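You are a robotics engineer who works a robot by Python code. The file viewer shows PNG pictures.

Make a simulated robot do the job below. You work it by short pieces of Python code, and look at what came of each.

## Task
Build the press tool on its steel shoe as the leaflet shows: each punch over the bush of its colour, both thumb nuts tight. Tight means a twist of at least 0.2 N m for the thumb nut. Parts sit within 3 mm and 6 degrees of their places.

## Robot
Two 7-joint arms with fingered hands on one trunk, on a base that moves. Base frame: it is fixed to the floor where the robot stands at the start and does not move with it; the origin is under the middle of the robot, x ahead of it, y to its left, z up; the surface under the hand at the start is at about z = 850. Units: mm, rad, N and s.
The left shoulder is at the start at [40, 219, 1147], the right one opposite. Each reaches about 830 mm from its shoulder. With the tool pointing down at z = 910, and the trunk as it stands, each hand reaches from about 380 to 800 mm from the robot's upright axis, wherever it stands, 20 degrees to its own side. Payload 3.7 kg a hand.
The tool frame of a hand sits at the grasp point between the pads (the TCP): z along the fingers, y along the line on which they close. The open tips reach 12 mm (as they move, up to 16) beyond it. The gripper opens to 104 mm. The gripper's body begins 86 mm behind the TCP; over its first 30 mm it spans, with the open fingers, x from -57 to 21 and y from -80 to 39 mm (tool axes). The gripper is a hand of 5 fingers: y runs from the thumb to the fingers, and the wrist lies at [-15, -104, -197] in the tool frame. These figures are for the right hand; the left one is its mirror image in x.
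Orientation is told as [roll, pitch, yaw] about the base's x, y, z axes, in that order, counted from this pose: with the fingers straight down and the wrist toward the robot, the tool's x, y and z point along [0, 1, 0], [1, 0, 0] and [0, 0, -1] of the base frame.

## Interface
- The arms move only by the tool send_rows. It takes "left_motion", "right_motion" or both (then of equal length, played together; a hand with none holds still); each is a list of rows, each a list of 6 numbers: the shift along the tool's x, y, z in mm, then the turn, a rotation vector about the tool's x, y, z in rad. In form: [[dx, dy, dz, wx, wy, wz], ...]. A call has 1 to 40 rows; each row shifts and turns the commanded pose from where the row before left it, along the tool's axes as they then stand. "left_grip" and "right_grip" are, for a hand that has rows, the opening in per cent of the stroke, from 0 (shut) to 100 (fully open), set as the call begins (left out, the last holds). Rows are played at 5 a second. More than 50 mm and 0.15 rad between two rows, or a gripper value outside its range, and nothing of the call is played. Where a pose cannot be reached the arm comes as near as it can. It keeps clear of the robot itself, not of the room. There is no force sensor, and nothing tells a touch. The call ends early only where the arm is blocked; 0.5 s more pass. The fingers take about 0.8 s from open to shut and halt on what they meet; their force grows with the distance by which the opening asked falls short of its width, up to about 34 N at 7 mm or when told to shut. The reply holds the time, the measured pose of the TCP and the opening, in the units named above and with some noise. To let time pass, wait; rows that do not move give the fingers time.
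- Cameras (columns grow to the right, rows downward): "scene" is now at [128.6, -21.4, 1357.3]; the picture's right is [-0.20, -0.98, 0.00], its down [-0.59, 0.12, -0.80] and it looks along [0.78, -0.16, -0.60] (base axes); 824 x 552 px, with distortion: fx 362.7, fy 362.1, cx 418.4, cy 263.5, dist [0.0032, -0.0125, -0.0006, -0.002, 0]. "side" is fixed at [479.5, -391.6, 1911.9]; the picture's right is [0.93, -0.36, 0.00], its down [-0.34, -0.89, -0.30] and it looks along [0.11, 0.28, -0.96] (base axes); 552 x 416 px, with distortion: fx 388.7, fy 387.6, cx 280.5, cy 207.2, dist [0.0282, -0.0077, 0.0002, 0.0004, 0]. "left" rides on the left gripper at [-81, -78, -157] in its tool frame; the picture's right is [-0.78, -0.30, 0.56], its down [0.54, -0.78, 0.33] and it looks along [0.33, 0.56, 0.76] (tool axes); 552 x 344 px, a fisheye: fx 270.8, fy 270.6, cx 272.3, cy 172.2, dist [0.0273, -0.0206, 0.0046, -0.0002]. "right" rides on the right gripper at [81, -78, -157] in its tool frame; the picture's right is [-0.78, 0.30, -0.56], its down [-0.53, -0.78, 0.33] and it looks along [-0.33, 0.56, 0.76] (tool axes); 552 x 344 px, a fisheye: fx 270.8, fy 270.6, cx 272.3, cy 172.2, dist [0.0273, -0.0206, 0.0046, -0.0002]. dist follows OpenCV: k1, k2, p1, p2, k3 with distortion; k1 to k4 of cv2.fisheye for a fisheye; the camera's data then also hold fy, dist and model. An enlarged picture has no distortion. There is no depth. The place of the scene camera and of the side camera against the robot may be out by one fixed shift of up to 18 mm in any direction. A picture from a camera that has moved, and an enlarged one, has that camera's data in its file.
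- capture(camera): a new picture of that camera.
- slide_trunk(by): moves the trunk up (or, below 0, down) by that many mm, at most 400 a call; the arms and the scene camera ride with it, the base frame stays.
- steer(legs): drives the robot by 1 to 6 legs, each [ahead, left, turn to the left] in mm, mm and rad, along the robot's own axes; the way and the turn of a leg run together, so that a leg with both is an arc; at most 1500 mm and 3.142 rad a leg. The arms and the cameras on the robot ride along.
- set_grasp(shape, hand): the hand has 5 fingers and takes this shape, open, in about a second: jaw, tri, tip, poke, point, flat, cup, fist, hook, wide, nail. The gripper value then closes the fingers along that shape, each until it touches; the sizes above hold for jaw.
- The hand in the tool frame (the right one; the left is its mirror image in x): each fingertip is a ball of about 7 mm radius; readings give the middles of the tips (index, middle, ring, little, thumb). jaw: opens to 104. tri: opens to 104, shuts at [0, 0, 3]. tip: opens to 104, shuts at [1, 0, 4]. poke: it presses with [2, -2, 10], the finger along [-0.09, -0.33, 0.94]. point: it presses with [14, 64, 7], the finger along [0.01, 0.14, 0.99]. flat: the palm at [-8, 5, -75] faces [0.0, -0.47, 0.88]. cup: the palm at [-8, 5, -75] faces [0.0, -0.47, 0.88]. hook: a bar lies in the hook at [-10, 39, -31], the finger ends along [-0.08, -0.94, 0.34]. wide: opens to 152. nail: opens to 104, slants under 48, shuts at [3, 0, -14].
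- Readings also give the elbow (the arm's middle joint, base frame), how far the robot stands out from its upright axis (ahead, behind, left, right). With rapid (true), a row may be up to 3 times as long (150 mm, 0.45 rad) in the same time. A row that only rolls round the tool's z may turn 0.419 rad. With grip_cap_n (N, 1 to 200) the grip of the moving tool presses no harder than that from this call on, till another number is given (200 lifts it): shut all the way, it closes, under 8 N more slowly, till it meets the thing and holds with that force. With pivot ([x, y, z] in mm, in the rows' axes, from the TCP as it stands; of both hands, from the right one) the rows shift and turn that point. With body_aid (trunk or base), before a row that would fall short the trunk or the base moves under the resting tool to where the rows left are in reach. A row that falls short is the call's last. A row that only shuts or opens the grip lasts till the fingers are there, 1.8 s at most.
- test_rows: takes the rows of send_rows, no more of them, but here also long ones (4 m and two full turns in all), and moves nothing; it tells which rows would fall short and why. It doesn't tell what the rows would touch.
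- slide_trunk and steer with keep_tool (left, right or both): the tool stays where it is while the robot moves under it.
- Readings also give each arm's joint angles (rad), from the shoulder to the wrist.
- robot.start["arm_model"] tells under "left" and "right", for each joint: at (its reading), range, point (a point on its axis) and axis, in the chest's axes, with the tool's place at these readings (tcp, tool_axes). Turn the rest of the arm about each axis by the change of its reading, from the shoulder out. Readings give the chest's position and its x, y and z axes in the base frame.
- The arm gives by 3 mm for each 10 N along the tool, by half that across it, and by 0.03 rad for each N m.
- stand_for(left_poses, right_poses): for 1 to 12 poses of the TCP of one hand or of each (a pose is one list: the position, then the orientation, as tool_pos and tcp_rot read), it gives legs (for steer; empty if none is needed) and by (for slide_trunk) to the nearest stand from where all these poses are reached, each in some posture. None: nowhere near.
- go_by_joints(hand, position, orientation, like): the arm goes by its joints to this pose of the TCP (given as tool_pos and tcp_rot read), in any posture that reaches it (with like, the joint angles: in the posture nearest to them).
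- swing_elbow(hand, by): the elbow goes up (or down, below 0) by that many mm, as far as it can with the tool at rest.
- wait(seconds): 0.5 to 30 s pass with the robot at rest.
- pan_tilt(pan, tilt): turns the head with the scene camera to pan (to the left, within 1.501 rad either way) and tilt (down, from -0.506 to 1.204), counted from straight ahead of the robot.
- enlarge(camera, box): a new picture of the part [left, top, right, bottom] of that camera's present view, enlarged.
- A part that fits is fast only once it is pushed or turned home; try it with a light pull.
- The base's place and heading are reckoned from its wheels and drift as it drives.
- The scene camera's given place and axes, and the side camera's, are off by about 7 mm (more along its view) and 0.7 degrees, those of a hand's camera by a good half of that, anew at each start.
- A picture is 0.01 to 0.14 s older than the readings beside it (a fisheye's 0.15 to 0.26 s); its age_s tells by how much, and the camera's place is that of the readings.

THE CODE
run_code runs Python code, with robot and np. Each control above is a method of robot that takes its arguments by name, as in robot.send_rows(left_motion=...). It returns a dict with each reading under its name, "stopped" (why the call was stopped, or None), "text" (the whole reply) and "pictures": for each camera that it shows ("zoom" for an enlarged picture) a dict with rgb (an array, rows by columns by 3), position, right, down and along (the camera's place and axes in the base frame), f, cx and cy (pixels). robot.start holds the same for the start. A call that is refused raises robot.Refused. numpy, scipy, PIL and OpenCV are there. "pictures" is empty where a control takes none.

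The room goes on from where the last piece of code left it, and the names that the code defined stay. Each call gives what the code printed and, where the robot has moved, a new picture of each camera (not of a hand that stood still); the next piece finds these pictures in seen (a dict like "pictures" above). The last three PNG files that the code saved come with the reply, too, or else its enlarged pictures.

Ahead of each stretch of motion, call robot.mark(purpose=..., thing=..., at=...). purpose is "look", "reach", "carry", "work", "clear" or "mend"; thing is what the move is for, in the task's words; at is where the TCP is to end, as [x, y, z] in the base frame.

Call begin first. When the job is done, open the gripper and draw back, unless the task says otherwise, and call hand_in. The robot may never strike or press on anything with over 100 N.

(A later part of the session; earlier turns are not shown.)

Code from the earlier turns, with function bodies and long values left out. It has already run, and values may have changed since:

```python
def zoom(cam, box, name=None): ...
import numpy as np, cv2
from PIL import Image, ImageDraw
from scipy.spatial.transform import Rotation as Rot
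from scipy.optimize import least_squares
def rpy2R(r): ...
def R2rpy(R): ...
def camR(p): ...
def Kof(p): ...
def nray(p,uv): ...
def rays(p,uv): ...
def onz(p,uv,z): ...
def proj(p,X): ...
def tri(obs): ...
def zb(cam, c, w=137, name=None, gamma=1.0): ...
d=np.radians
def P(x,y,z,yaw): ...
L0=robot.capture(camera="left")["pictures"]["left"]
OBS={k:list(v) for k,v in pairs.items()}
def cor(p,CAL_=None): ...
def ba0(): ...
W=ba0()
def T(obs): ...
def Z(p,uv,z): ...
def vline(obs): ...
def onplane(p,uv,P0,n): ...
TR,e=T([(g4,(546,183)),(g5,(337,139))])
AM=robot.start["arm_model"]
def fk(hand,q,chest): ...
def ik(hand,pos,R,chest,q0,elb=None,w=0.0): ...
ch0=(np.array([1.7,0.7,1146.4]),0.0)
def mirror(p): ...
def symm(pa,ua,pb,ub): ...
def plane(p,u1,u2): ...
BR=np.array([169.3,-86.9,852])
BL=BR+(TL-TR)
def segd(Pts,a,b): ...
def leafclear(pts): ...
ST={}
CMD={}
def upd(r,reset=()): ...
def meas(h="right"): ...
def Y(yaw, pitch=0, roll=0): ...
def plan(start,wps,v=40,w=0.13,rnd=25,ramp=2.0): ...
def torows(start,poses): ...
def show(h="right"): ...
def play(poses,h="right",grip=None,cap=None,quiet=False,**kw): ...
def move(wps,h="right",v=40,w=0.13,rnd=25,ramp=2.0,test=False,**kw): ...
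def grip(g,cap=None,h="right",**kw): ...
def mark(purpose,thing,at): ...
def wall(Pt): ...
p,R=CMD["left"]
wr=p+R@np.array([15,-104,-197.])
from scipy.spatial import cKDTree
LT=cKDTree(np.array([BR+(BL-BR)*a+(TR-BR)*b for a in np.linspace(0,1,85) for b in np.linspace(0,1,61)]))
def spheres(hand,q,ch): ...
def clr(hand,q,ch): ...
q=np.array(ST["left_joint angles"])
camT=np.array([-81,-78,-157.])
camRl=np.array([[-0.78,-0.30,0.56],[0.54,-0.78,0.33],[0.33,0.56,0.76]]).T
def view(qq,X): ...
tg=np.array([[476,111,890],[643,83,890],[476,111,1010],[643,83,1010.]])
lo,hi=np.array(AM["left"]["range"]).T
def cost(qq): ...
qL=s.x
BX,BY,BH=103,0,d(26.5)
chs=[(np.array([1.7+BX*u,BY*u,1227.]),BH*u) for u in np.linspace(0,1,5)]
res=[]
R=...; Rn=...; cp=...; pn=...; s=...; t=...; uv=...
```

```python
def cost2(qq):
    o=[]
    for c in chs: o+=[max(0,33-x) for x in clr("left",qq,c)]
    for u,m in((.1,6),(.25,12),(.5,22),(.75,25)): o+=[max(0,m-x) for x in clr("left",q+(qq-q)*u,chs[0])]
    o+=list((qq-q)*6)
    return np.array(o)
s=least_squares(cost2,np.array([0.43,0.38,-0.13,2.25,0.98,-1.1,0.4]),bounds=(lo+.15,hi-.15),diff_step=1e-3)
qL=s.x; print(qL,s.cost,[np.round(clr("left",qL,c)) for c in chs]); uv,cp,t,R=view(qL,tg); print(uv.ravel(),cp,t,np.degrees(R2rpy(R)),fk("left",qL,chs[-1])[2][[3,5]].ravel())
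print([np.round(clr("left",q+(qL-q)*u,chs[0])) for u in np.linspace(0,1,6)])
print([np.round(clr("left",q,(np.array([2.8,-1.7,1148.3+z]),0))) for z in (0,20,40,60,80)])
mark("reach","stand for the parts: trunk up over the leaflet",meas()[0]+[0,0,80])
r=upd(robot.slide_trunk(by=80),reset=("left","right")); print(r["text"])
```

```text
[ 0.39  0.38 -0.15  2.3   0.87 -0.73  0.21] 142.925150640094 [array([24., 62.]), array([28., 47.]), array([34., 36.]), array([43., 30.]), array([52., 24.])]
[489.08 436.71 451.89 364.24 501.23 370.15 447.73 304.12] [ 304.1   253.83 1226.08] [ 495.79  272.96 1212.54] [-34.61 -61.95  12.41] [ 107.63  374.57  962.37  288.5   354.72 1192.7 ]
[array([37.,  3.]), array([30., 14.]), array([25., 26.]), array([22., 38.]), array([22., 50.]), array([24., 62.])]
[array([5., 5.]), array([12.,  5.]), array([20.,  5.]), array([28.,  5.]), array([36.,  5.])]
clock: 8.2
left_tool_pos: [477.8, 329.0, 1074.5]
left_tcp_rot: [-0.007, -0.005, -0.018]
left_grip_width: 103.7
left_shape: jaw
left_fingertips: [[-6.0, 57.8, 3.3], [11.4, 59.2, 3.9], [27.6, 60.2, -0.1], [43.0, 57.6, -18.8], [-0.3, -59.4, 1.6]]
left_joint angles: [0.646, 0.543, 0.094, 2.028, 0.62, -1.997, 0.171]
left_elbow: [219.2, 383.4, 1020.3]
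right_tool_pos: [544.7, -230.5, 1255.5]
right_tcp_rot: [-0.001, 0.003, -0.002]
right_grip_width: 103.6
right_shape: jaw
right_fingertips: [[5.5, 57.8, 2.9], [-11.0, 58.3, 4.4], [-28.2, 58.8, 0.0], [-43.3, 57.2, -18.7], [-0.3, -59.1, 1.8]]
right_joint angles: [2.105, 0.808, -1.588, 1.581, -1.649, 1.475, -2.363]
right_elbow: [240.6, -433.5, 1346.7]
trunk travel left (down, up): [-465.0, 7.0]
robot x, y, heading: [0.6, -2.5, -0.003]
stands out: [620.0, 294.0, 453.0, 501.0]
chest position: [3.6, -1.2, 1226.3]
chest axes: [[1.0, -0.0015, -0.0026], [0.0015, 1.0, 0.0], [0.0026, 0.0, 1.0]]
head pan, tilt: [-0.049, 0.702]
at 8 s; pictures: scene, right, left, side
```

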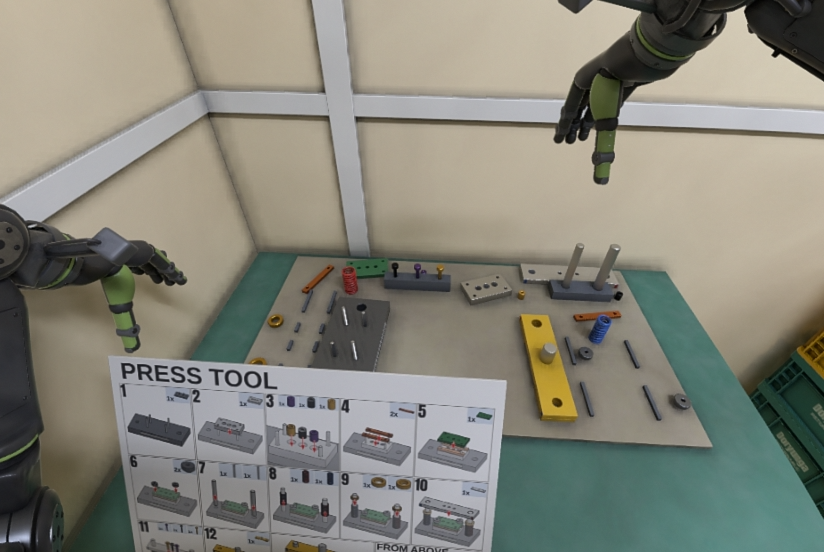

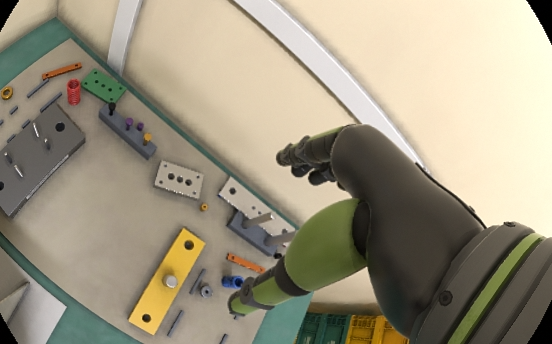

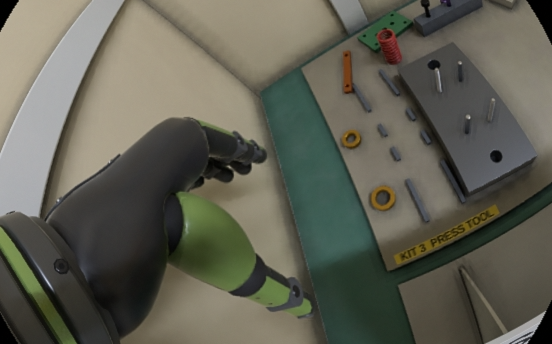

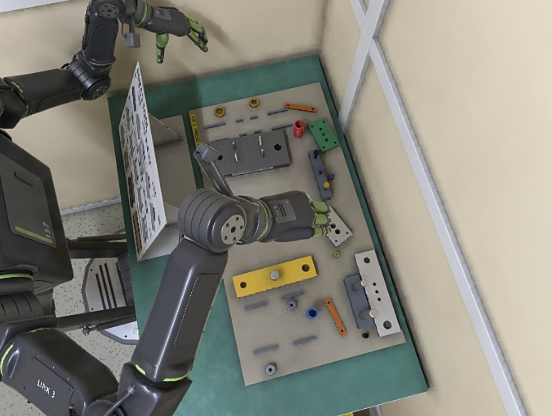

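```python
lib4=r'''
from scipy.ndimage import map_coordinates, gaussian_filter
BASE={}; SID=[0]
def full(cam):
    p=robot.capture(camera=cam)["pictures"][cam]; p["cam"]=cam; p["t"]=ST["clock"]; BASE[cam]=p; return p
def cur(cam):
    if cam not in BASE or BASE[cam].get("t")!=ST["clock"]: full(cam)
    return BASE[cam]
def look(cam,X,size=100,name=None,gamma=0.85,minw=None):
    b=cor(cur(cam)); X=np.array(X,float)
    W_,H_={"scene":(824,552),"side":(552,416)}.get(cam,(552,344))
    uv=proj(b,X); dist=np.linalg.norm(X-b["position"])
    if not(3<uv[0]<W_-3 and 3<uv[1]<H_-3): return None
    w=max(size*b["f"]/dist,minw or W_/6.)
    h=w if cam in("left","right") else w*H_/W_
    h=min(h,H_); w=min(w,W_)
    cx=min(max(uv[0],w/2),W_-w/2); cy=min(max(uv[1],h/2),H_-h/2)
    p=robot.enlarge(camera=cam,box=[int(round(cx-w/2)),int(round(cy-h/2)),int(round(cx+w/2)),int(round(cy+h/2))])["pictures"]["zoom"]
    p["cam"]=cam; p["t"]=ST["clock"]
    if name: Image.fromarray((255*(p["rgb"]/255.)**gamma).astype(np.uint8)).save(name)
    return p
def rect(p,X,half,res=0.1,R=None):
    # the picture laid on the plane through X (axes R, default level); rows: -y .. cols: +x
    n=int(round(half/res)); g=np.arange(-n,n+1)*res
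    gx,gy=np.meshgrid(g,-g); R=np.eye(3) if R is None else R
    Pt=np.array(X,float)+gx[...,None]*R[:,0]+gy[...,None]*R[:,1]
    uv=proj(cor(p),Pt.reshape(-1,3)).reshape(gx.shape+(2,)).astype(np.float32)
    return cv2.remap(p["rgb"],uv[...,0],uv[...,1],cv2.INTER_CUBIC,borderMode=cv2.BORDER_CONSTANT)
def circ(p,X,r,S=3.0,dr=0.12,res=0.1,R=None,arc=None,pol=0):
    half=r*(1+dr)+S+2; im=rect(p,X,half,res,R); n=(im.shape[0]-1)//2
    f=gaussian_filter(np.sqrt(im.astype(float)+4),(1.5,1.5,0)); gy,gx=np.gradient(f,axis=(0,1))
    th=np.linspace(0,2*np.pi,72,endpoint=False) if arc is None else np.radians(np.linspace(arc[0],arc[1],72))
    c,s=np.cos(th),-np.sin(th)
    def gr(x,y,k):
        xi=np.clip(np.rint(x).astype(int),0,2*n); yi=np.clip(np.rint(y).astype(int),0,2*n)
        g=gx[yi,xi]*c[k][...,None]+gy[yi,xi]*s[k][...,None]
        m=np.linalg.norm(g,axis=-1)
        return m if pol==0 else m*(np.sign(g.sum(-1))==pol)
    o=np.arange(-S,S+.01,0.2)/res; ox,oy=np.meshgrid(o,o); k=np.arange(72); best=(-1,)
    for rr in np.linspace(r*(1-dr),r*(1+dr),max(1,int(2*r*dr/0.15)+1))/res if dr>0 else [r/res]:
        sc=np.sqrt(gr(n+ox[...,None]+rr*c,n+oy[...,None]+rr*s,k[None,None,:])).mean(-1)
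        i=np.unravel_index(sc.argmax(),sc.shape)
        if sc[i]>best[0]: best=(sc[i],n+ox[i],n+oy[i],rr)
    sc,x0,y0,rr=best; t=np.arange(-4,4.01,0.5)
    for it in range(2):
        xs=x0+(rr+t[None,:])*c[:,None]; ys=y0+(rr+t[None,:])*s[:,None]
        g=np.stack([map_coordinates(gx[...,j],[ys,xs],order=1)*c[:,None]+map_coordinates(gy[...,j],[ys,xs],order=1)*s[:,None] for j in range(3)],-1)
        m=np.linalg.norm(g,axis=-1)
        if pol: m=m*(np.sign(g.sum(-1))==pol)
        j=m.argmax(1); ok=(j>0)&(j<len(t)-1); j=np.clip(j,1,len(t)-2)
        a,b,cc=m[k,j-1],m[k,j],m[k,j+1]; tj=t[j]+0.5*0.5*(a-cc)/np.minimum(a-2*b+cc,-1e-9)
        ok&=b>0.15*np.percentile(b,80)
        px=(x0+(rr+tj)*c)[ok]; py=(y0+(rr+tj)*s)[ok]
        if ok.sum()<15: break
        so=least_squares(lambda v:np.r_[np.hypot(px-v[0],py-v[1])-v[2],(v[2]-r/res)*(30 if dr==0 else 0.01)],[x0,y0,rr],loss="cauchy",f_scale=0.8)
        x0,y0,rr=so.x
    inl=(np.abs(np.hypot(px-x0,py-y0)-rr)<1.5).sum()/72.
    R=np.eye(3) if R is None else R
    Xc=np.array(X,float)+(x0-n)*res*R[:,0]-(y0-n)*res*R[:,1]
    vis=(255*(im/255.)**0.7).astype(np.uint8).copy()
    for a,b in zip(x0+rr*c[::3],y0+rr*s[::3]): cv2.circle(vis,(int(round(a)),int(round(b))),1,(255,0,255),-1)
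    return dict(X=Xc,r=rr*res,inl=inl,uv=proj(cor(p),Xc),vis=vis,p=p)
def montage(items,name,cols=6,sz=150):
    rows=(len(items)+cols-1)//cols; M=np.zeros((rows*sz,min(cols,len(items))*sz,3),np.uint8)
    for i,(lab,v) in enumerate(items):
        t=cv2.resize(v,(sz,sz),interpolation=cv2.INTER_AREA); cv2.putText(t,lab,(2,12),0,0.4,(0,255,255),1)
        M[i//cols*sz:(i//cols+1)*sz,i%cols*sz:(i%cols+1)*sz]=t
    Image.fromarray(M).save(name)
'''
exec(lib4)
RAD={"shoe hole far":10,"shoe hole near":8,"die h1":3.5,"die h2":3.5,"die h3":3.5,"die h4":3.5,"die mid":6.5,"strip1 hole a":3.5,"strip1 hole b":3.5,
"green mid hole":4,"pplate hole blue":8,"strip2 a":3.5,"strip2 b":3.5,"yellow hole red":10,"yellow hole blue":8}
AOBS=[]
def survey(cams,names,S=4,name="z1.png",store=True,minin=0.6):
    items=[];out=[]
    for cam in cams:
        for k in names:
            p=look(cam,W[k],60)
            if p is None: continue
            uv=proj(cor(p),W[k])
            if not(15<uv[0]<p["rgb"].shape[1]-15 and 15<uv[1]<p["rgb"].shape[0]-15): continue
            c=circ(p,W[k],RAD[k],S=S)
            items.append((f"{len(out)} {cam[:2]} {k[:12]} {c['inl']:.1f}",c["vis"]))
            m={kk:v for kk,v in p.items() if kk!="rgb"}
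            out.append((k,m,c["uv"],c["inl"],c["X"]-W[k],c["r"]))
    if name: montage(items,name,cols=8,sz=125)
    for i,o in enumerate(out): print(i,o[1]["cam"],o[0],f"inl {o[3]:.2f} r {o[5]:.2f}",o[4][:2])
    return out
sv=survey(["scene","side","right","left"],list(RAD))
```

```text
0 scene shoe hole far inl 0.97 r 10.37 [-0.73 -0.17]
1 scene shoe hole near inl 0.51 r 8.14 [-0.31 -3.37]
2 scene die h1 inl 0.92 r 3.64 [-0.67  0.  ]
3 scene die h2 inl 0.86 r 3.64 [-0.59 -0.11]
4 scene die h3 inl 0.89 r 3.63 [-0.57  0.26]
5 scene die h4 inl 0.82 r 3.64 [-0.38 -0.14]
6 scene die mid inl 0.94 r 7.39 [-0.4  -0.14]
7 scene strip1 hole a inl 0.82 r 3.62 [-0.53 -0.17]
8 scene strip1 hole b inl 0.79 r 3.62 [-0.75 -0.23]
9 scene green mid hole inl 0.93 r 4.54 [-0.06  0.08]
10 scene pplate hole blue inl 0.92 r 8.45 [-0.7  -0.14]
11 scene strip2 a inl 0.99 r 3.60 [-0.6   0.09]
12 scene strip2 b inl 0.90 r 3.56 [-0.77  0.08]
13 scene yellow hole red inl 0.93 r 10.45 [-0.31  0.04]
14 scene yellow hole blue inl 0.99 r 8.52 [-0.42  0.08]
15 side shoe hole far inl 0.90 r 10.42 [ 0.04 -0.07]
16 side shoe hole near inl 0.62 r 8.33 [-0.46  0.26]
17 side die h1 inl 0.49 r 3.47 [0.   0.01]
18 side die h2 inl 0.93 r 3.70 [-0.05  0.08]
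19 side die h3 inl 0.90 r 3.64 [-0.2   0.48]
20 side die h4 inl 0.33 r 3.51 [0.35 3.48]
21 side die mid inl 0.96 r 7.34 [-0.25  0.28]
22 side strip1 hole a inl 0.86 r 3.62 [-0.16  0.05]
23 side strip1 hole b inl 0.82 r 3.60 [-0.81  0.23]
24 side green mid hole inl 1.00 r 4.61 [0.11 0.41]
25 side pplate hole blue inl 0.97 r 8.42 [ 0.05 -0.1 ]
26 side strip2 a inl 0.92 r 3.64 [ 0.24 -0.15]
27 side strip2 b inl 0.76 r 3.66 [ 0.28 -0.37]
28 side yellow hole red inl 0.94 r 10.44 [0.15 0.24]
29 side yellow hole blue inl 0.90 r 8.47 [-0.08  0.05]
30 right shoe hole far inl 0.72 r 10.39 [-1.37  0.25]
31 right die h1 inl 1.00 r 3.72 [-1.74 -0.1 ]
32 right die h2 inl 0.97 r 3.70 [-1.66 -0.32]
33 right die h3 inl 1.00 r 3.71 [-1.77  0.05]
34 right die h4 inl 1.00 r 3.66 [-1.61  0.03]
35 right die mid inl 0.92 r 7.35 [-1.65 -0.05]
36 right strip1 hole a inl 0.65 r 3.41 [-1.42  0.66]
37 right strip1 hole b inl 0.67 r 3.60 [-1.79  0.58]
38 right green mid hole inl 0.94 r 4.61 [-1.1   0.52]
39 right pplate hole blue inl 0.96 r 8.43 [-1.63 -0.28]
40 right strip2 a inl 1.00 r 3.64 [-1.56 -0.47]
41 right strip2 b inl 1.00 r 3.60 [-1.73 -0.63]
42 right yellow hole red inl 0.96 r 10.52 [-1.58 -0.38]
43 right yellow hole blue inl 0.99 r 8.58 [-2.17 -0.41]
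44 left shoe hole far inl 0.88 r 10.36 [-0.18  0.88]
45 left shoe hole near inl 0.81 r 8.53 [-0.17  0.56]
46 left strip1 hole a inl 0.97 r 3.58 [0.17 0.63]
47 left strip1 hole b inl 0.82 r 3.57 [-0.2   0.37]
48 left green mid hole inl 0.47 r 4.60 [0.01 0.75]
at 8 s; pictures: z1.png
```

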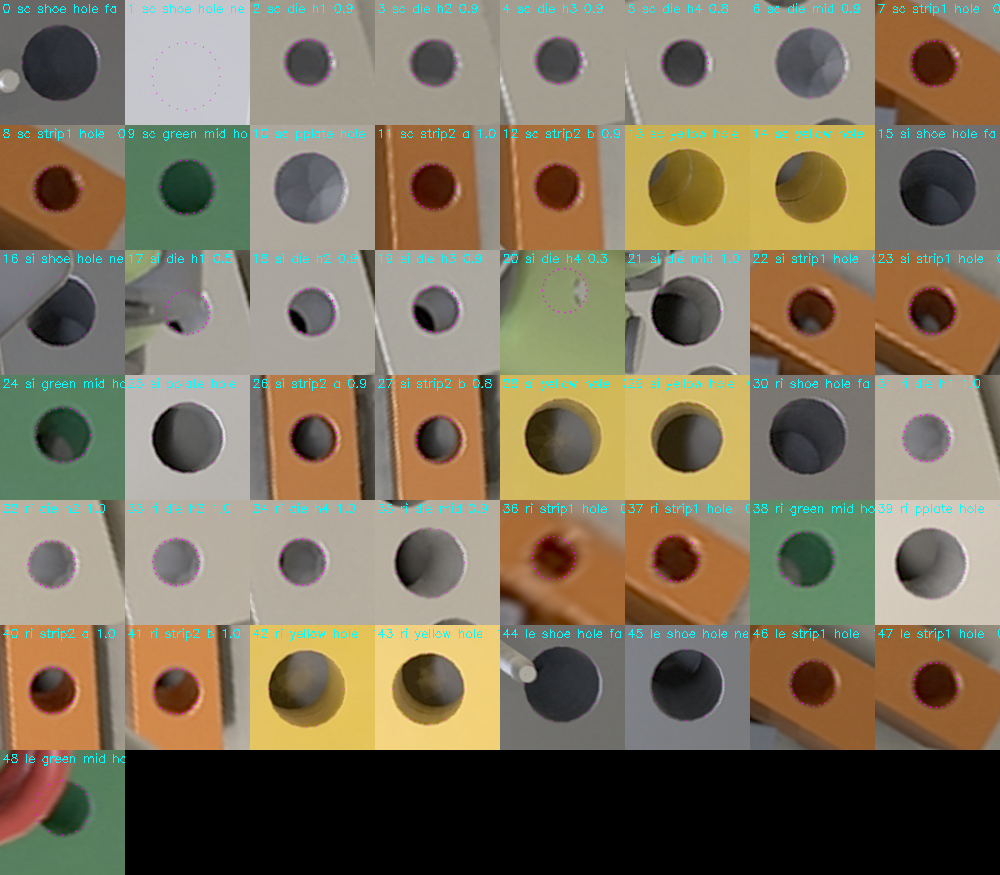

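```python
def keep(sv,minin=0.75,drop=()):
    for i,(k,m,uv,inl,dx,r_) in enumerate(sv):
        if inl>=minin and i not in drop: AOBS.append((k,m,uv))
keep(sv,drop=(1,17,20,48))
for k,r_ in {"shoe hole far":10.4,"shoe hole near":8.45,"die h1":3.65,"die h2":3.65,"die h3":3.65,"die h4":3.65,"die mid":7.35,"strip1 hole a":3.6,"strip1 hole b":3.6,"green mid hole":4.6,"pplate hole blue":8.45,"strip2 a":3.6,"strip2 b":3.6,"yellow hole red":10.45,"yellow hole blue":8.5}.items(): RAD[k]=r_
# the same holes in the first pictures
for k in RAD:
    for p,uv in OBS[k]:
        if "rgb" in p and p.get("dist") is None:
            c=circ(p,W[k],RAD[k],S=2)
            if c["inl"]>0.75:
                m={kk:v for kk,v in p.items() if kk!="rgb"}; m["t"]=3.0; AOBS.append((k,m,c["uv"]))
print(len(AOBS))
print(robot.stand_for(right_poses=[P(758,192,865,60),P(757,-53,868,83),P(666,-482,868,-7)])["text"])
print(robot.stand_for(right_poses=[P(757,-53,868,83),P(666,-482,868,-7)])["text"])
def chest(): 
    ax=np.array(ST["chest axes"]); return np.array(ST["chest position"]),np.arctan2(ax[0,1],ax[0,0])
t,R,pts=fk("left",qL,chest())
mark("clear","left arm tucked for the base move",t)
r=upd(robot.go_by_joints(hand="left",position=list(t),orientation=list(R2rpy(R)),like=list(qL)),reset=("left",)); show("left"); print(qL, ST["chest position"], ST["stands out"])
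hz=zb("side",(80,250),160,"z1.png",0.55)
```

```text
80
legs: [[150.0, 150.0, 0.0], [0.0, 0.0, 0.262]]
by: 0.0
legs: [[75.0, -75.0, 0.0], [0.0, 0.0, 0.524]]
by: -100.0
STOPPED: stopped (left hand): the arm was blocked; the commanded pose is now the measured one
left t 10.1 pos [ 548.9  277.  1165.3] rpy [  0.34 -22.63  12.89] err [0. 0. 0.] [0. 0. 0.] w 103.7 elb [257.7, 395.2, 1079.8] q [ 0.91  0.61 -0.34  2.08  0.35 -1.79  0.63]
[ 0.39  0.38 -0.15  2.3   0.87 -0.73  0.21] [4.2, -0.2, 1228.3] [621.0, 293.0, 472.0, 501.0]
at 10 s; pictures: scene, left, side, z1.png
```

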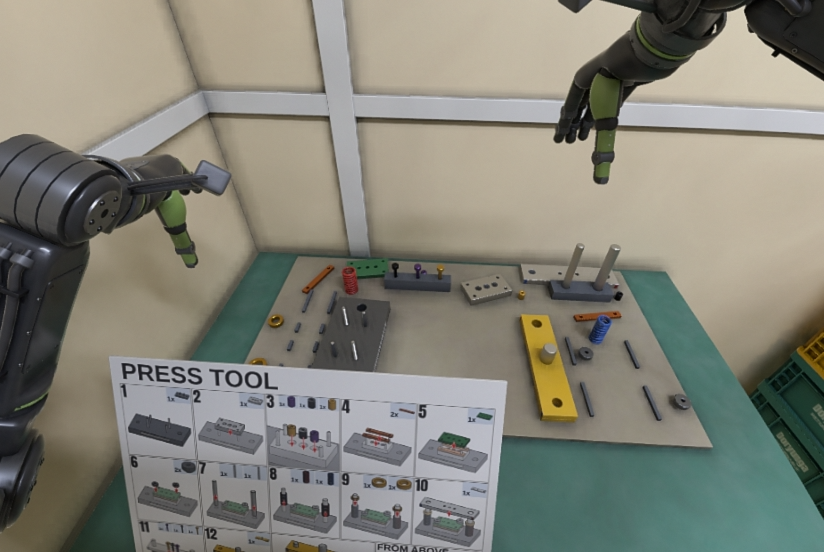

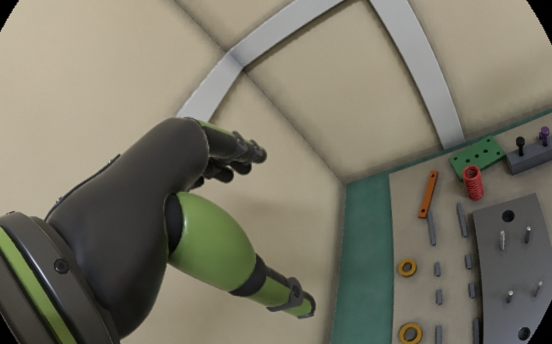

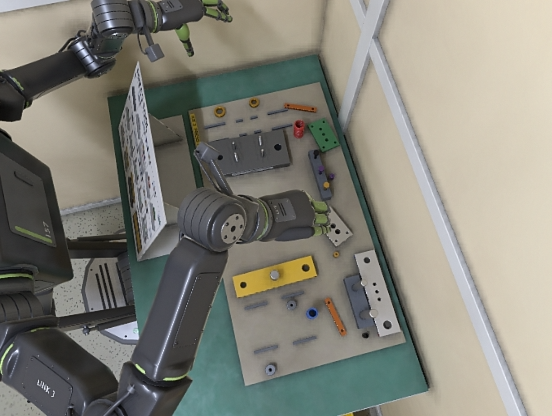

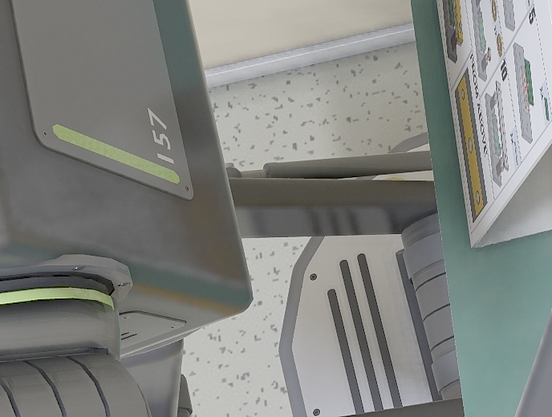

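```python
q=np.array(ST["left_joint angles"]); c,hd=chest()
print(fk("left",q,(c,hd))[2][[3,5]],clr("left",q,(c,hd)))
for leg in [(-40,-110),(-60,-120),(-70,-130)]:
    print(leg,[np.round(clr("left",q,(c+np.array([*leg,0])*u,hd))) for u in np.linspace(0,1,6)])
chF=(np.array([BX+3.,BY,1227.]),BH)
for wrp,yw,pit,rol in [((400,320,1300),-10,-10,0),((400,320,1320),-15,-12,0),((390,320,1300),-20,-15,0),((380,310,1290),-10,-20,0),((390,320,1300),0,-15,-15),((390,320,1300),0,-15,15)]:
    Rn=Y(yw,pit,rol); pn=np.array(wrp)-Rn@np.array([15,-104,-197.])
    q1,e,pp=ik("left",pn,Rn,chF,np.array([1.0,0.3,0.1,1.8,0.8,-1.6,0.2]),elb=np.array([240,345,1030]),w=0.02)
    chs[-1]=chF; uv,cp,t,R=view(q1,tg)
    print(wrp,yw,pit,rol,"e",round(e,1),"tcp",pn.round(),"elb",pp[3].round(),"clr",np.round(clr("left",q1,chF)),q1,"uv",uv.ravel().round(),"cam",cp.round())
```

```text
[[ 262.    395.48 1082.29]
 [ 375.93  251.58 1311.35]] (np.float64(38.54517160656543), np.float64(-10.549864025943855))
(-40, -110) [array([ 39., -11.]), array([29., 12.]), array([25., 35.]), array([26., 58.]), array([31., 81.]), array([ 35., 104.])]
(-60, -120) [array([ 39., -11.]), array([31., 15.]), array([30., 40.]), array([36., 65.]), array([43., 91.]), array([ 51., 116.])]
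(-70, -130) [array([ 39., -11.]), array([31., 17.]), array([32., 45.]), array([40., 72.]), array([ 50., 100.]), array([ 59., 127.])]
(400, 320, 1300) -10 -10 0 e 0.0 tcp [ 532.  282. 1124.] elb [ 262.  349. 1043.] clr [-7. 35.] [ 0.89  0.09 -0.29  1.93  0.6  -1.88  0.06] uv [494. 223. 430. 139. 504. 183. 412.  87.] cam [ 415.  220. 1265.]
(400, 320, 1320) -15 -12 0 e 0.0 tcp [ 534.  269. 1149.] elb [ 273.  350. 1057.] clr [-8. 34.] [ 0.94  0.08 -0.28  1.91  0.68 -1.88  0.03] uv [486. 232. 421. 157. 491. 196. 402. 110.] cam [ 408.  219. 1286.]
(390, 320, 1300) -20 -15 0 e 0.0 tcp [ 527.  254. 1137.] elb [ 258.  349. 1039.] clr [-6. 36.] [ 0.87  0.1  -0.28  1.97  0.74 -1.81 -0.01] uv [477. 234. 405. 165. 475. 192. 381. 118.] cam [ 390.  218. 1268.]
(380, 310, 1290) -10 -20 0 e 0.0 tcp [ 540.  267. 1140.] elb [ 250.  349. 1030.] clr [-4. 37.] [ 0.83  0.11 -0.3   2.03  0.59 -1.73  0.09] uv [505. 264. 445. 179. 512. 222. 426. 126.] cam [ 401.  209. 1261.]
(390, 320, 1300) 0 -15 -15 e 0.0 tcp [ 541.  263. 1146.] elb [ 259.  349. 1039.] clr [-6. 36.] [ 0.87  0.1  -0.28  1.97  0.62 -1.79  0.38] uv [455. 307. 423. 210. 475. 280. 425. 162.] cam [ 425.  219. 1294.]
(390, 320, 1300) 0 -15 15 e 0.0 tcp [ 541.  348. 1138.] elb [ 258.  350. 1039.] clr [-6. 16.] [ 0.87  0.1  -0.28  1.97  0.3  -1.83 -0.12] uv [590. 185. 517.  89. 605. 133. 494.  28.] cam [ 425.  236. 1244.]
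at 10 s; pictures: none, as the robot has not moved
```

```python
def cost3(qq):
    lf,wl=clr("left",qq,chF); o=[max(0,32-lf),max(0,32-wl)]
    uv,cp,t,R=view(qq,tg)
    o+=list(np.maximum(0,uv[:,0]-480)*.3)+list(np.maximum(0,370-uv[:,0])*.3)+list(np.maximum(0,np.abs(uv[:,1]-165)-110)*.3)
    S,r_,_,_=spheres("left",qq,chF)
    o+=list(np.maximum(0,1115-(S[-8:,2]-r_[-8:]))*.5)+list(np.maximum(0,205-(S[-8:,1]-r_[-8:]))*.5)
    for X in tg[:2]: o.append(max(0,25-LT.query(np.linspace(cp,X,60))[0].min()))
    o.append((np.linalg.norm(cp-tg.mean(0))-250)*.03); o+=list((qq-qa)*5); o.append(max(0,-1.75-qq[5])*200)
    return np.array(o)
qa=np.array([0.7,0.2,-0.25,2.15,0.75,-1.65,0.0])
s=least_squares(cost3,qa,bounds=(qa-0.45,np.minimum(qa+0.45,hi-.2)),diff_step=1e-3)
qL=s.x; uv,cp,t,R=view(qL,tg); print(qL,s.cost,clr("left",qL,chF),uv.ravel(),cp,t,np.degrees(R2rpy(R)),fk("left",qL,chF)[2][[3,5]].ravel())
mark("mend","left elbow off the wall",meas()[0]+[-60,-120,0])
r=upd(robot.steer(legs=[[-60,-120,0]]),reset=("left","right")); print(r["text"])
```

```text
[ 0.66  0.22 -0.14  2.22  0.8  -1.6   0.15] 41.500625978912176 (np.float64(27.93010438524722), np.float64(27.12279835070342)) [479.78 282.24 428.8  209.47 481.48 228.11 413.96 155.84] [ 336.4   242.61 1256.65] [ 493.19  276.22 1149.03] [ -9.45 -29.63  -7.63] [ 197.27  365.79  996.29  315.35  347.65 1264.41]
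clock: 12.0
left_tool_pos: [489.0, 156.3, 1166.7]
left_tcp_rot: [0.007, -0.395, 0.228]
left_grip_width: 103.7
left_shape: jaw
left_fingertips: [[-6.0, 57.8, 3.3], [11.4, 59.2, 3.9], [27.6, 60.2, -0.1], [43.0, 57.6, -18.8], [-0.3, -59.4, 1.6]]
left_joint angles: [0.908, 0.613, -0.337, 2.073, 0.349, -1.794, 0.627]
left_elbow: [198.0, 276.7, 1080.0]
right_tool_pos: [483.9, -350.9, 1256.9]
right_tcp_rot: [0.001, 0.003, 0.0]
right_grip_width: 103.6
right_shape: jaw
right_fingertips: [[5.5, 57.8, 2.9], [-11.0, 58.3, 4.4], [-28.2, 58.8, 0.0], [-43.3, 57.2, -18.7], [-0.3, -59.1, 1.8]]
right_joint angles: [2.103, 0.808, -1.588, 1.583, -1.651, 1.473, -2.361]
right_elbow: [183.0, -555.3, 1344.6]
trunk travel left (down, up): [-465.0, 6.0]
robot x, y, heading: [-60.4, -121.5, 0.002]
stands out: [620.0, 293.0, 471.0, 503.0]
chest position: [-58.4, -123.0, 1227.6]
chest axes: [[1.0, 0.0005, -0.0021], [-0.0004, 1.0, 0.0009], [0.0021, -0.0009, 1.0]]
head pan, tilt: [-0.049, 0.702]
at 12 s; pictures: scene, right, left, side
```

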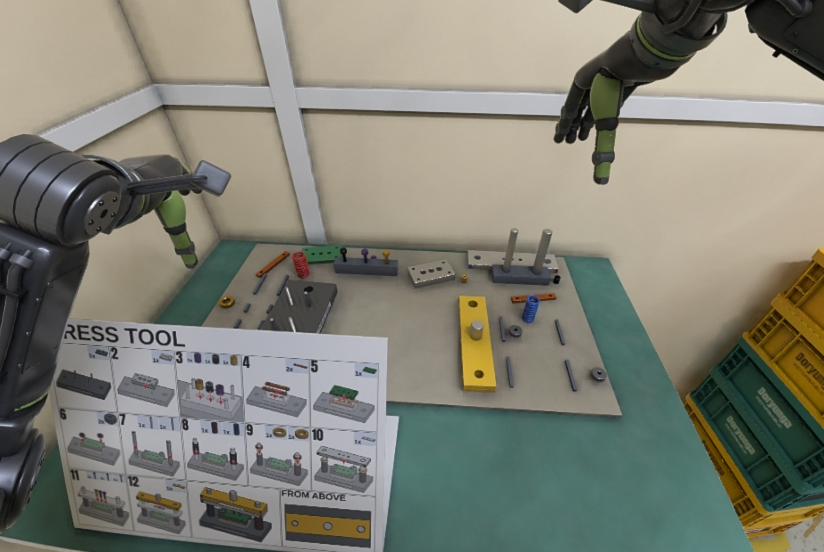

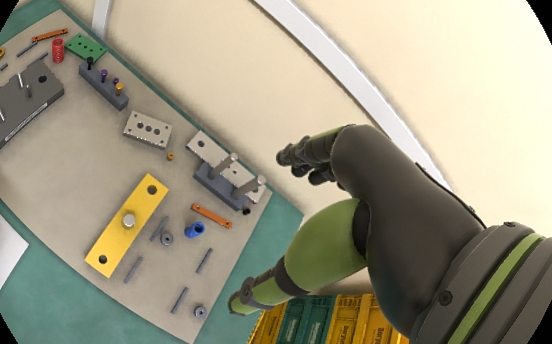

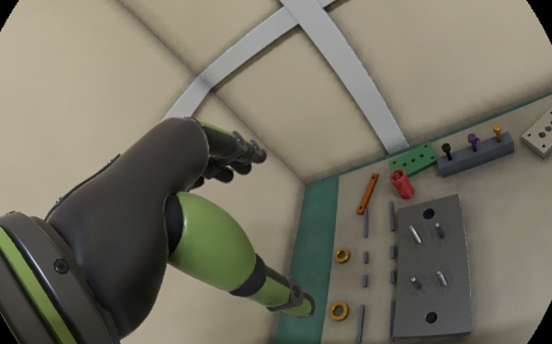

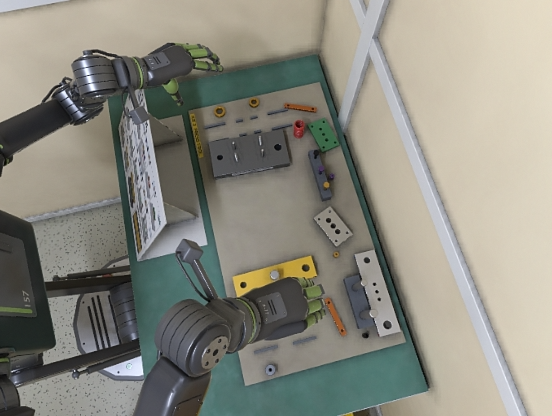

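```python
ch=chest(); q=np.array(ST["left_joint angles"])
t0,R0n,_=fk("left",q,ch); t,R,pts=fk("left",qL,ch)
print(t0,t,pts[3],[np.round(clr("left",q+(qL-q)*u,ch)) for u in np.linspace(0,1,6)])
c0=ch[0]
print("drive",[np.round(clr("left",qL,(c0+(chF[0]-c0)*u,BH*u))) for u in np.linspace(0,1,9)])
tgt=t+(meas("left")[0]-t0)
move([(tgt,R)],h="left",test=True)
```

```text
[ 485.19  155.72 1170.09] [ 411.32  -48.33 1149.63] [186.36 163.76 996.89] [array([ 54., 119.]), array([ 40., 139.]), array([ 29., 160.]), array([ 21., 182.]), array([ 15., 205.]), array([ 11., 229.])]
drive [array([ 11., 229.]), array([ 11., 200.]), array([ 11., 172.]), array([ 12., 145.]), array([ 13., 119.]), array([15., 94.]), array([17., 70.]), array([20., 48.]), array([28., 27.])]
10 every row is in reach
left fingertips at the last pose, as now bent (base frame): [[452.0, -81.0, 1174.0], [464.0, -69.0, 1171.0], [474.0, -55.0, 1173.0], [475.0, -34.0, 1185.0], [371.0, -19.0, 1116.0]]
at 12 s; pictures: scene, side
```

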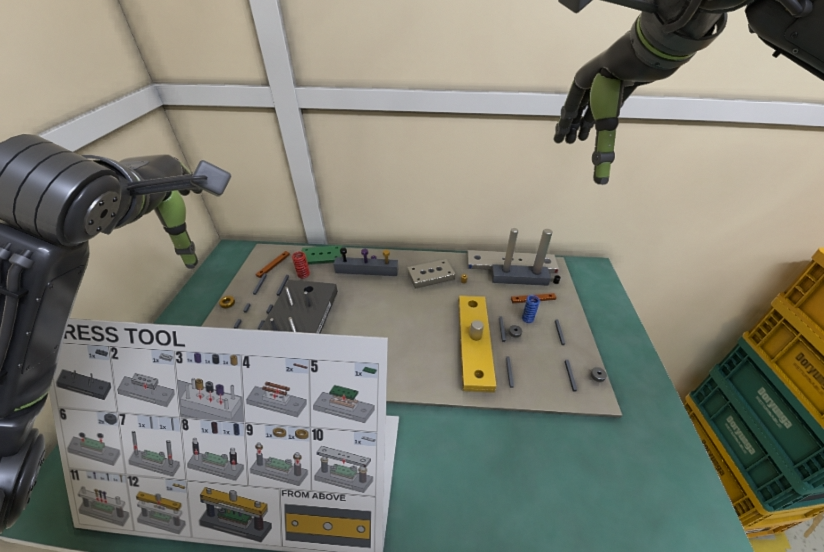

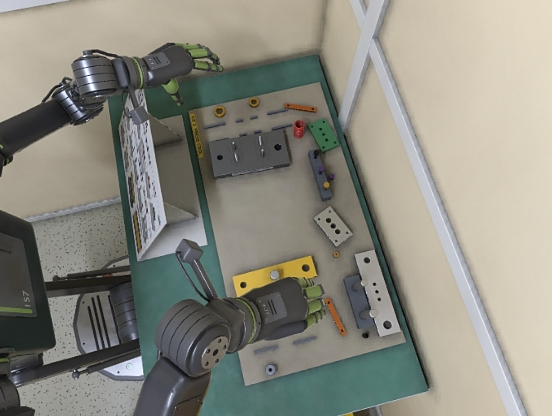

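```python
mark("clear","left arm parked clear of wall and leaflet",tgt+[0,0,15])
r=move([(tgt+[0,0,15],R)],h="left",v=30,w=0.11,grip=25)
q=np.array(ST["left_joint angles"]); print(qL,fk("left",q,chF)[2][[3,5]],clr("left",q,chest()),clr("left",q,chF),ST["stands out"])
```

```text
left t 15.2 pos [ 414.2  -47.5 1163.5] rpy [ -9.4  -29.68 -34.15] err [-0.93  0.25  2.26] [ 0.01 -0.07 -0.02] w 27.9 elb [194.4, 225.3, 1031.8] q [ 0.77  0.43 -0.28  2.22  0.91 -1.46  0.34]
[ 0.66  0.22 -0.14  2.22  0.8  -1.6   0.15] [[ 177.35  424.01 1032.41]
 [ 313.31  346.18 1280.64]] (np.float64(26.682442874463277), np.float64(166.44807711311412)) (np.float64(64.76949053247652), np.float64(-28.104627430041646)) [620.0, 293.0, 416.0, 502.0]
at 15 s; pictures: scene, left, side
```

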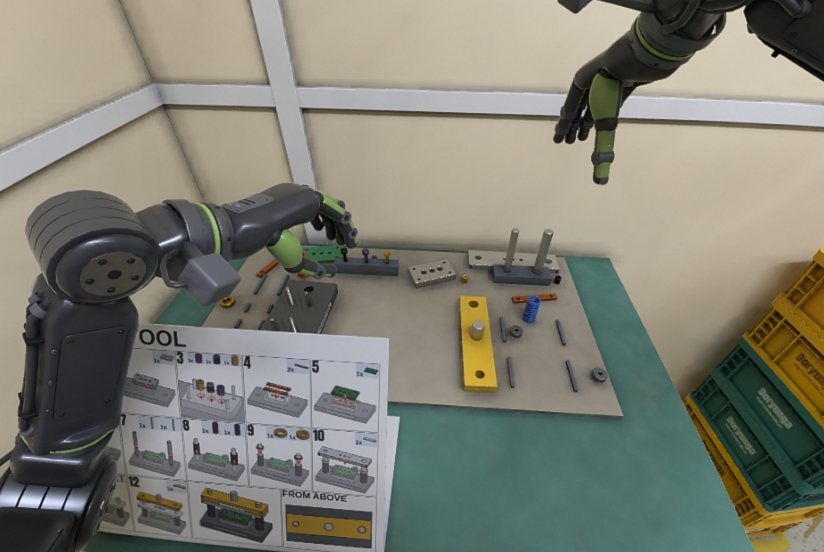

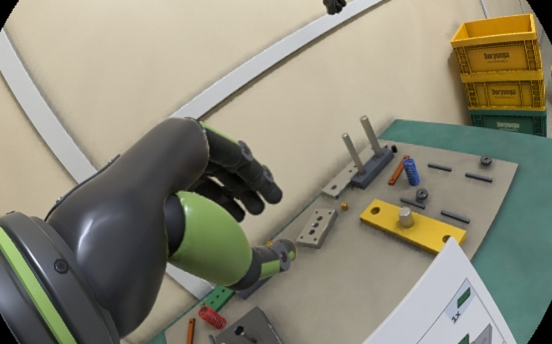

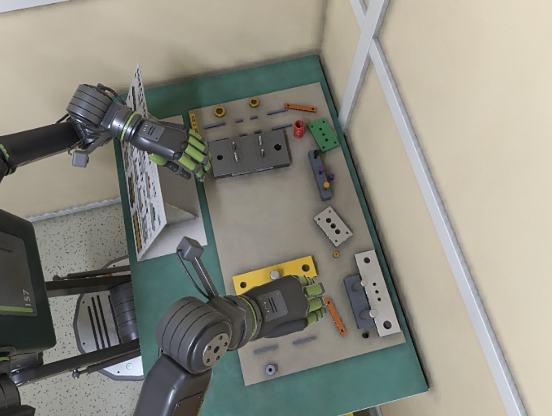

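```python
sv=survey(["scene","right","left"],list(RAD),S=6,name="z1.png"); keep(sv,0.85)
r=upd(robot.swing_elbow(hand="left",by=-26)); show("left")
q=np.array(ST["left_joint angles"]); c0=chest()[0]
print(fk("left",q,chF)[2][[3,5]],ST["stands out"])
print("drive",[np.round(clr("left",q,(c0+(chF[0]-c0)*u,BH*u))) for u in np.linspace(0,1,9)])
```

```text
0 scene shoe hole far inl 0.76 r 10.35 [-1.05 -1.64]
1 scene shoe hole near inl 0.06 r 7.59 [-1.4  4.4]
2 scene die h1 inl 0.83 r 3.64 [-0.85 -1.43]
3 scene die h2 inl 0.81 r 3.66 [-0.87 -1.47]
4 scene die h3 inl 0.81 r 3.65 [-0.97 -1.08]
5 scene die h4 inl 0.81 r 3.65 [-0.68 -1.37]
6 scene die mid inl 0.90 r 7.39 [-0.77 -1.3 ]
7 scene strip1 hole a inl 0.78 r 3.62 [-0.7  -1.52]
8 scene strip1 hole b inl 0.57 r 3.91 [-4.5   0.85]
9 scene green mid hole inl 0.88 r 4.54 [-0.39 -1.37]
10 scene pplate hole blue inl 0.86 r 8.45 [-1.18 -1.49]
11 scene strip2 a inl 0.96 r 3.57 [-1.01 -1.51]
12 scene strip2 b inl 0.92 r 3.57 [-1.19 -1.59]
13 scene yellow hole red inl 0.97 r 10.45 [-0.71 -1.37]
14 scene yellow hole blue inl 0.97 r 8.51 [-0.78 -1.29]
15 right shoe hole far inl 0.65 r 10.37 [-1.84 -3.71]
16 right die h1 inl 0.97 r 3.66 [-2.43 -3.23]
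17 right die h2 inl 1.00 r 3.67 [-2.49 -3.05]
18 right die h3 inl 1.00 r 3.66 [-2.46 -2.71]
19 right die h4 inl 0.93 r 3.64 [-2.23 -2.98]
20 right die mid inl 0.93 r 7.37 [-2.32 -2.89]
21 right strip1 hole a inl 0.53 r 3.45 [-1.82 -3.5 ]
22 right strip1 hole b inl 0.47 r 3.49 [-2.55 -3.61]
23 right green mid hole inl 0.89 r 4.55 [-2.05 -3.47]
24 right pplate hole blue inl 0.93 r 8.41 [-2.57 -2.92]
25 right strip2 a inl 1.00 r 3.63 [-1.93 -2.72]
26 right strip2 b inl 1.00 r 3.64 [-2.2  -2.96]
27 right yellow hole red inl 0.92 r 10.45 [-1.77 -2.77]
28 right yellow hole blue inl 0.76 r 8.43 [-1.66 -2.62]
29 left shoe hole far inl 0.83 r 10.41 [-0.93  0.25]
30 left die h1 inl 0.85 r 3.61 [-1.44 -0.48]
31 left die h2 inl 0.79 r 3.57 [-1.69 -0.37]
32 left die h3 inl 0.85 r 3.59 [-2.13 -0.11]
33 left die h4 inl 0.88 r 3.58 [-1.72 -0.49]
34 left die mid inl 0.89 r 7.34 [-1.59 -0.46]
35 left strip1 hole b inl 0.75 r 3.60 [0.43 1.3 ]
36 left green mid hole inl 0.89 r 4.51 [0.29 0.71]
37 left pplate hole blue inl 0.65 r 8.32 [-2.38 -0.25]
38 left strip2 a inl 0.82 r 3.51 [-2.36  0.03]
39 left strip2 b inl 0.72 r 3.51 [-3.01  0.55]
40 left yellow hole red inl 0.89 r 10.39 [-2.05 -0.36]
41 left yellow hole blue inl 0.67 r 8.50 [-2.25 -0.78]
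left t 16.3 pos [ 414.4  -47.  1163.4] rpy [ -9.4  -29.68 -34.15] err [-0.73  0.75  2.16] [ 0.01 -0.07 -0.02] w 27.9 elb [197.6, 165.9, 1006.7] q [ 0.72  0.22 -0.13  2.22  0.81 -1.64  0.18]
[[ 208.89  370.47 1007.79]
 [ 313.22  347.33 1281.18]] [620.0, 294.0, 343.0, 502.0]
drive [array([  4., 228.]), array([  4., 198.]), array([  5., 169.]), array([  6., 141.]), array([  8., 115.]), array([10., 90.]), array([12., 65.]), array([17., 43.]), array([27., 21.])]
at 16 s; pictures: scene, side, z1.png
```

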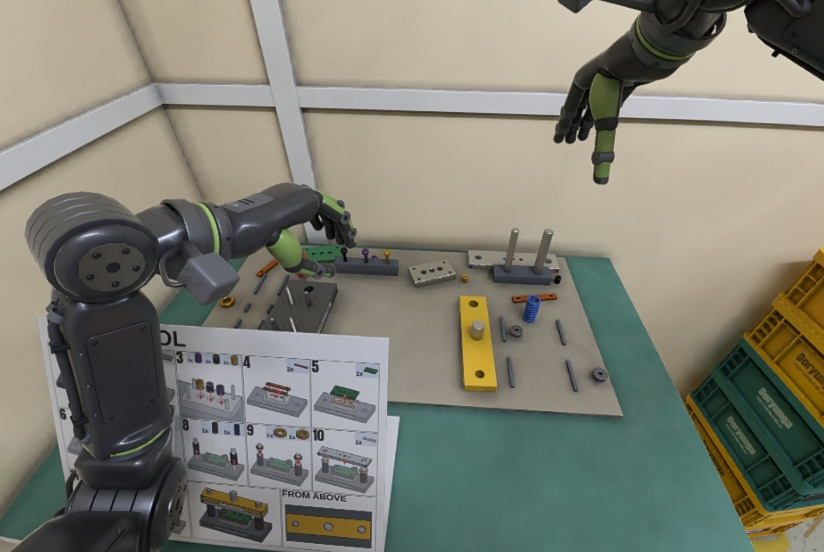

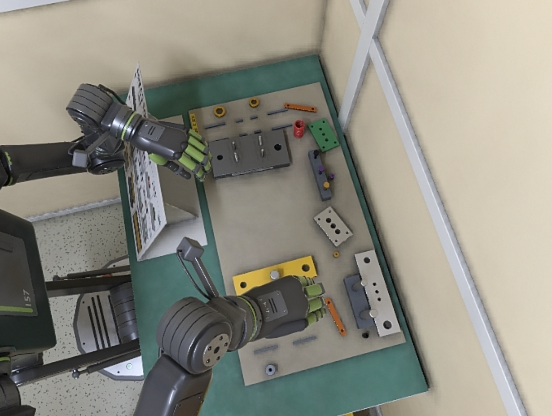

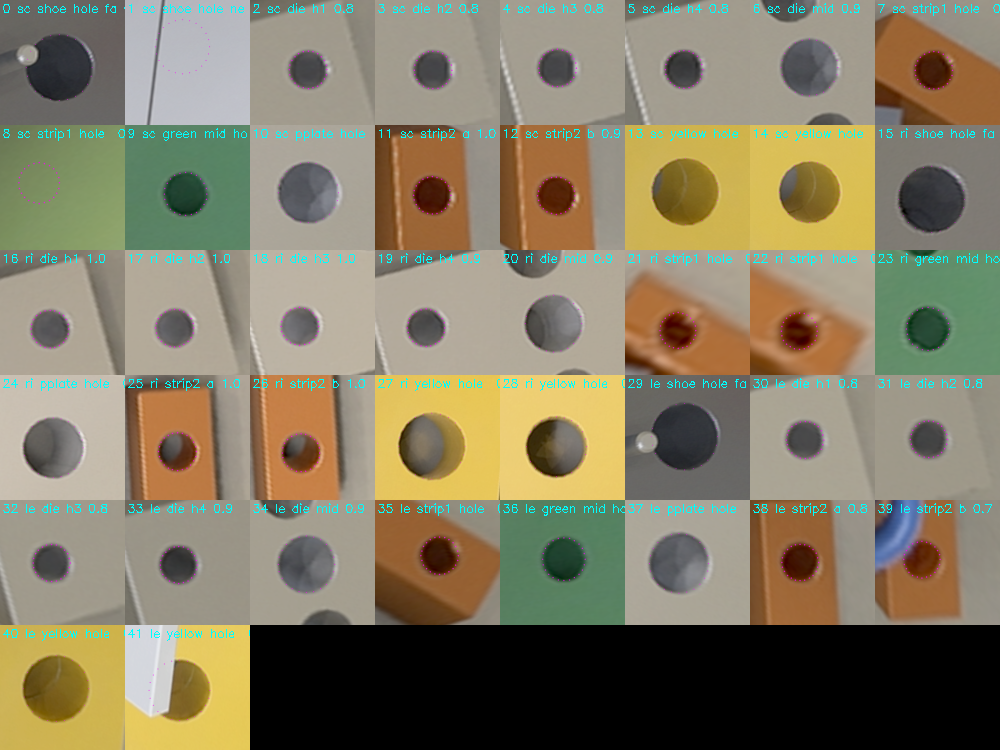

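```python
c0=chest()[0]
print([np.round(clr("left",q,(c0,BH*u))) for u in np.linspace(0,1,6)],[np.round(clr("left",q,(c0+(chF[0]-c0)*u,BH))) for u in np.linspace(0,1,6)])
bx,by,bh=ST["robot x, y, heading"]
dl=Rot.from_euler("z",-BH).apply([BX-bx,-3-by,0])
ok=min(min(clr("left",q,(c0,BH*u))[0] for u in np.linspace(0.2,1,6)),min(clr("left",q,(c0+(chF[0]-c0)*u,BH))[0] for u in np.linspace(0,1,9)))
print(dl,ok)
if ok>3:
    mark("reach","stand from which the right hand reaches all parts",[692,34,1257])
    r=upd(robot.steer(legs=[[0,0,float(BH-bh)],[float(dl[0]),float(dl[1]),0]]),reset=("left","right")); print(r["text"])
```

```text
[array([  4., 228.]), array([ 18., 209.]), array([  8., 193.]), array([ 16., 180.]), array([ 37., 170.]), array([ 53., 163.])] [array([ 53., 163.]), array([ 36., 135.]), array([ 13., 106.]), array([13., 78.]), array([37., 49.]), array([27., 21.])]
[198.93  33.01   0.  ] 8.26468666594274
clock: 20.0
left_tool_pos: [490.6, 276.2, 1164.7]
left_tcp_rot: [-0.164, -0.518, -0.131]
left_grip_width: 27.9
left_shape: jaw
left_fingertips: [[-6.3, 20.1, 3.7], [10.6, 20.7, 2.7], [26.7, 20.5, 0.0], [41.9, 23.0, -11.6], [0.5, -20.7, 2.7]]
left_joint angles: [0.719, 0.222, -0.136, 2.224, 0.815, -1.637, 0.183]
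left_elbow: [202.8, 368.4, 1008.9]
right_tool_pos: [690.1, 37.4, 1255.9]
right_tcp_rot: [0.0, 0.003, 0.466]
right_grip_width: 103.6
right_shape: jaw
right_fingertips: [[5.5, 57.8, 2.9], [-11.0, 58.3, 4.4], [-28.2, 58.8, 0.0], [-43.3, 57.2, -18.7], [-0.3, -59.1, 1.8]]
right_joint angles: [2.105, 0.806, -1.588, 1.583, -1.651, 1.475, -2.361]
right_elbow: [511.9, -280.5, 1346.1]
trunk travel left (down, up): [-465.0, 7.0]
robot x, y, heading: [103.4, 0.7, 0.463]
stands out: [621.0, 293.0, 344.0, 502.0]
chest position: [104.4, -0.9, 1228.0]
chest axes: [[0.8933, 0.4495, -0.0033], [-0.4495, 0.8933, 0.0005], [0.0032, 0.001, 1.0]]
head pan, tilt: [-0.049, 0.702]
at 20 s; pictures: scene, right, left, side
```

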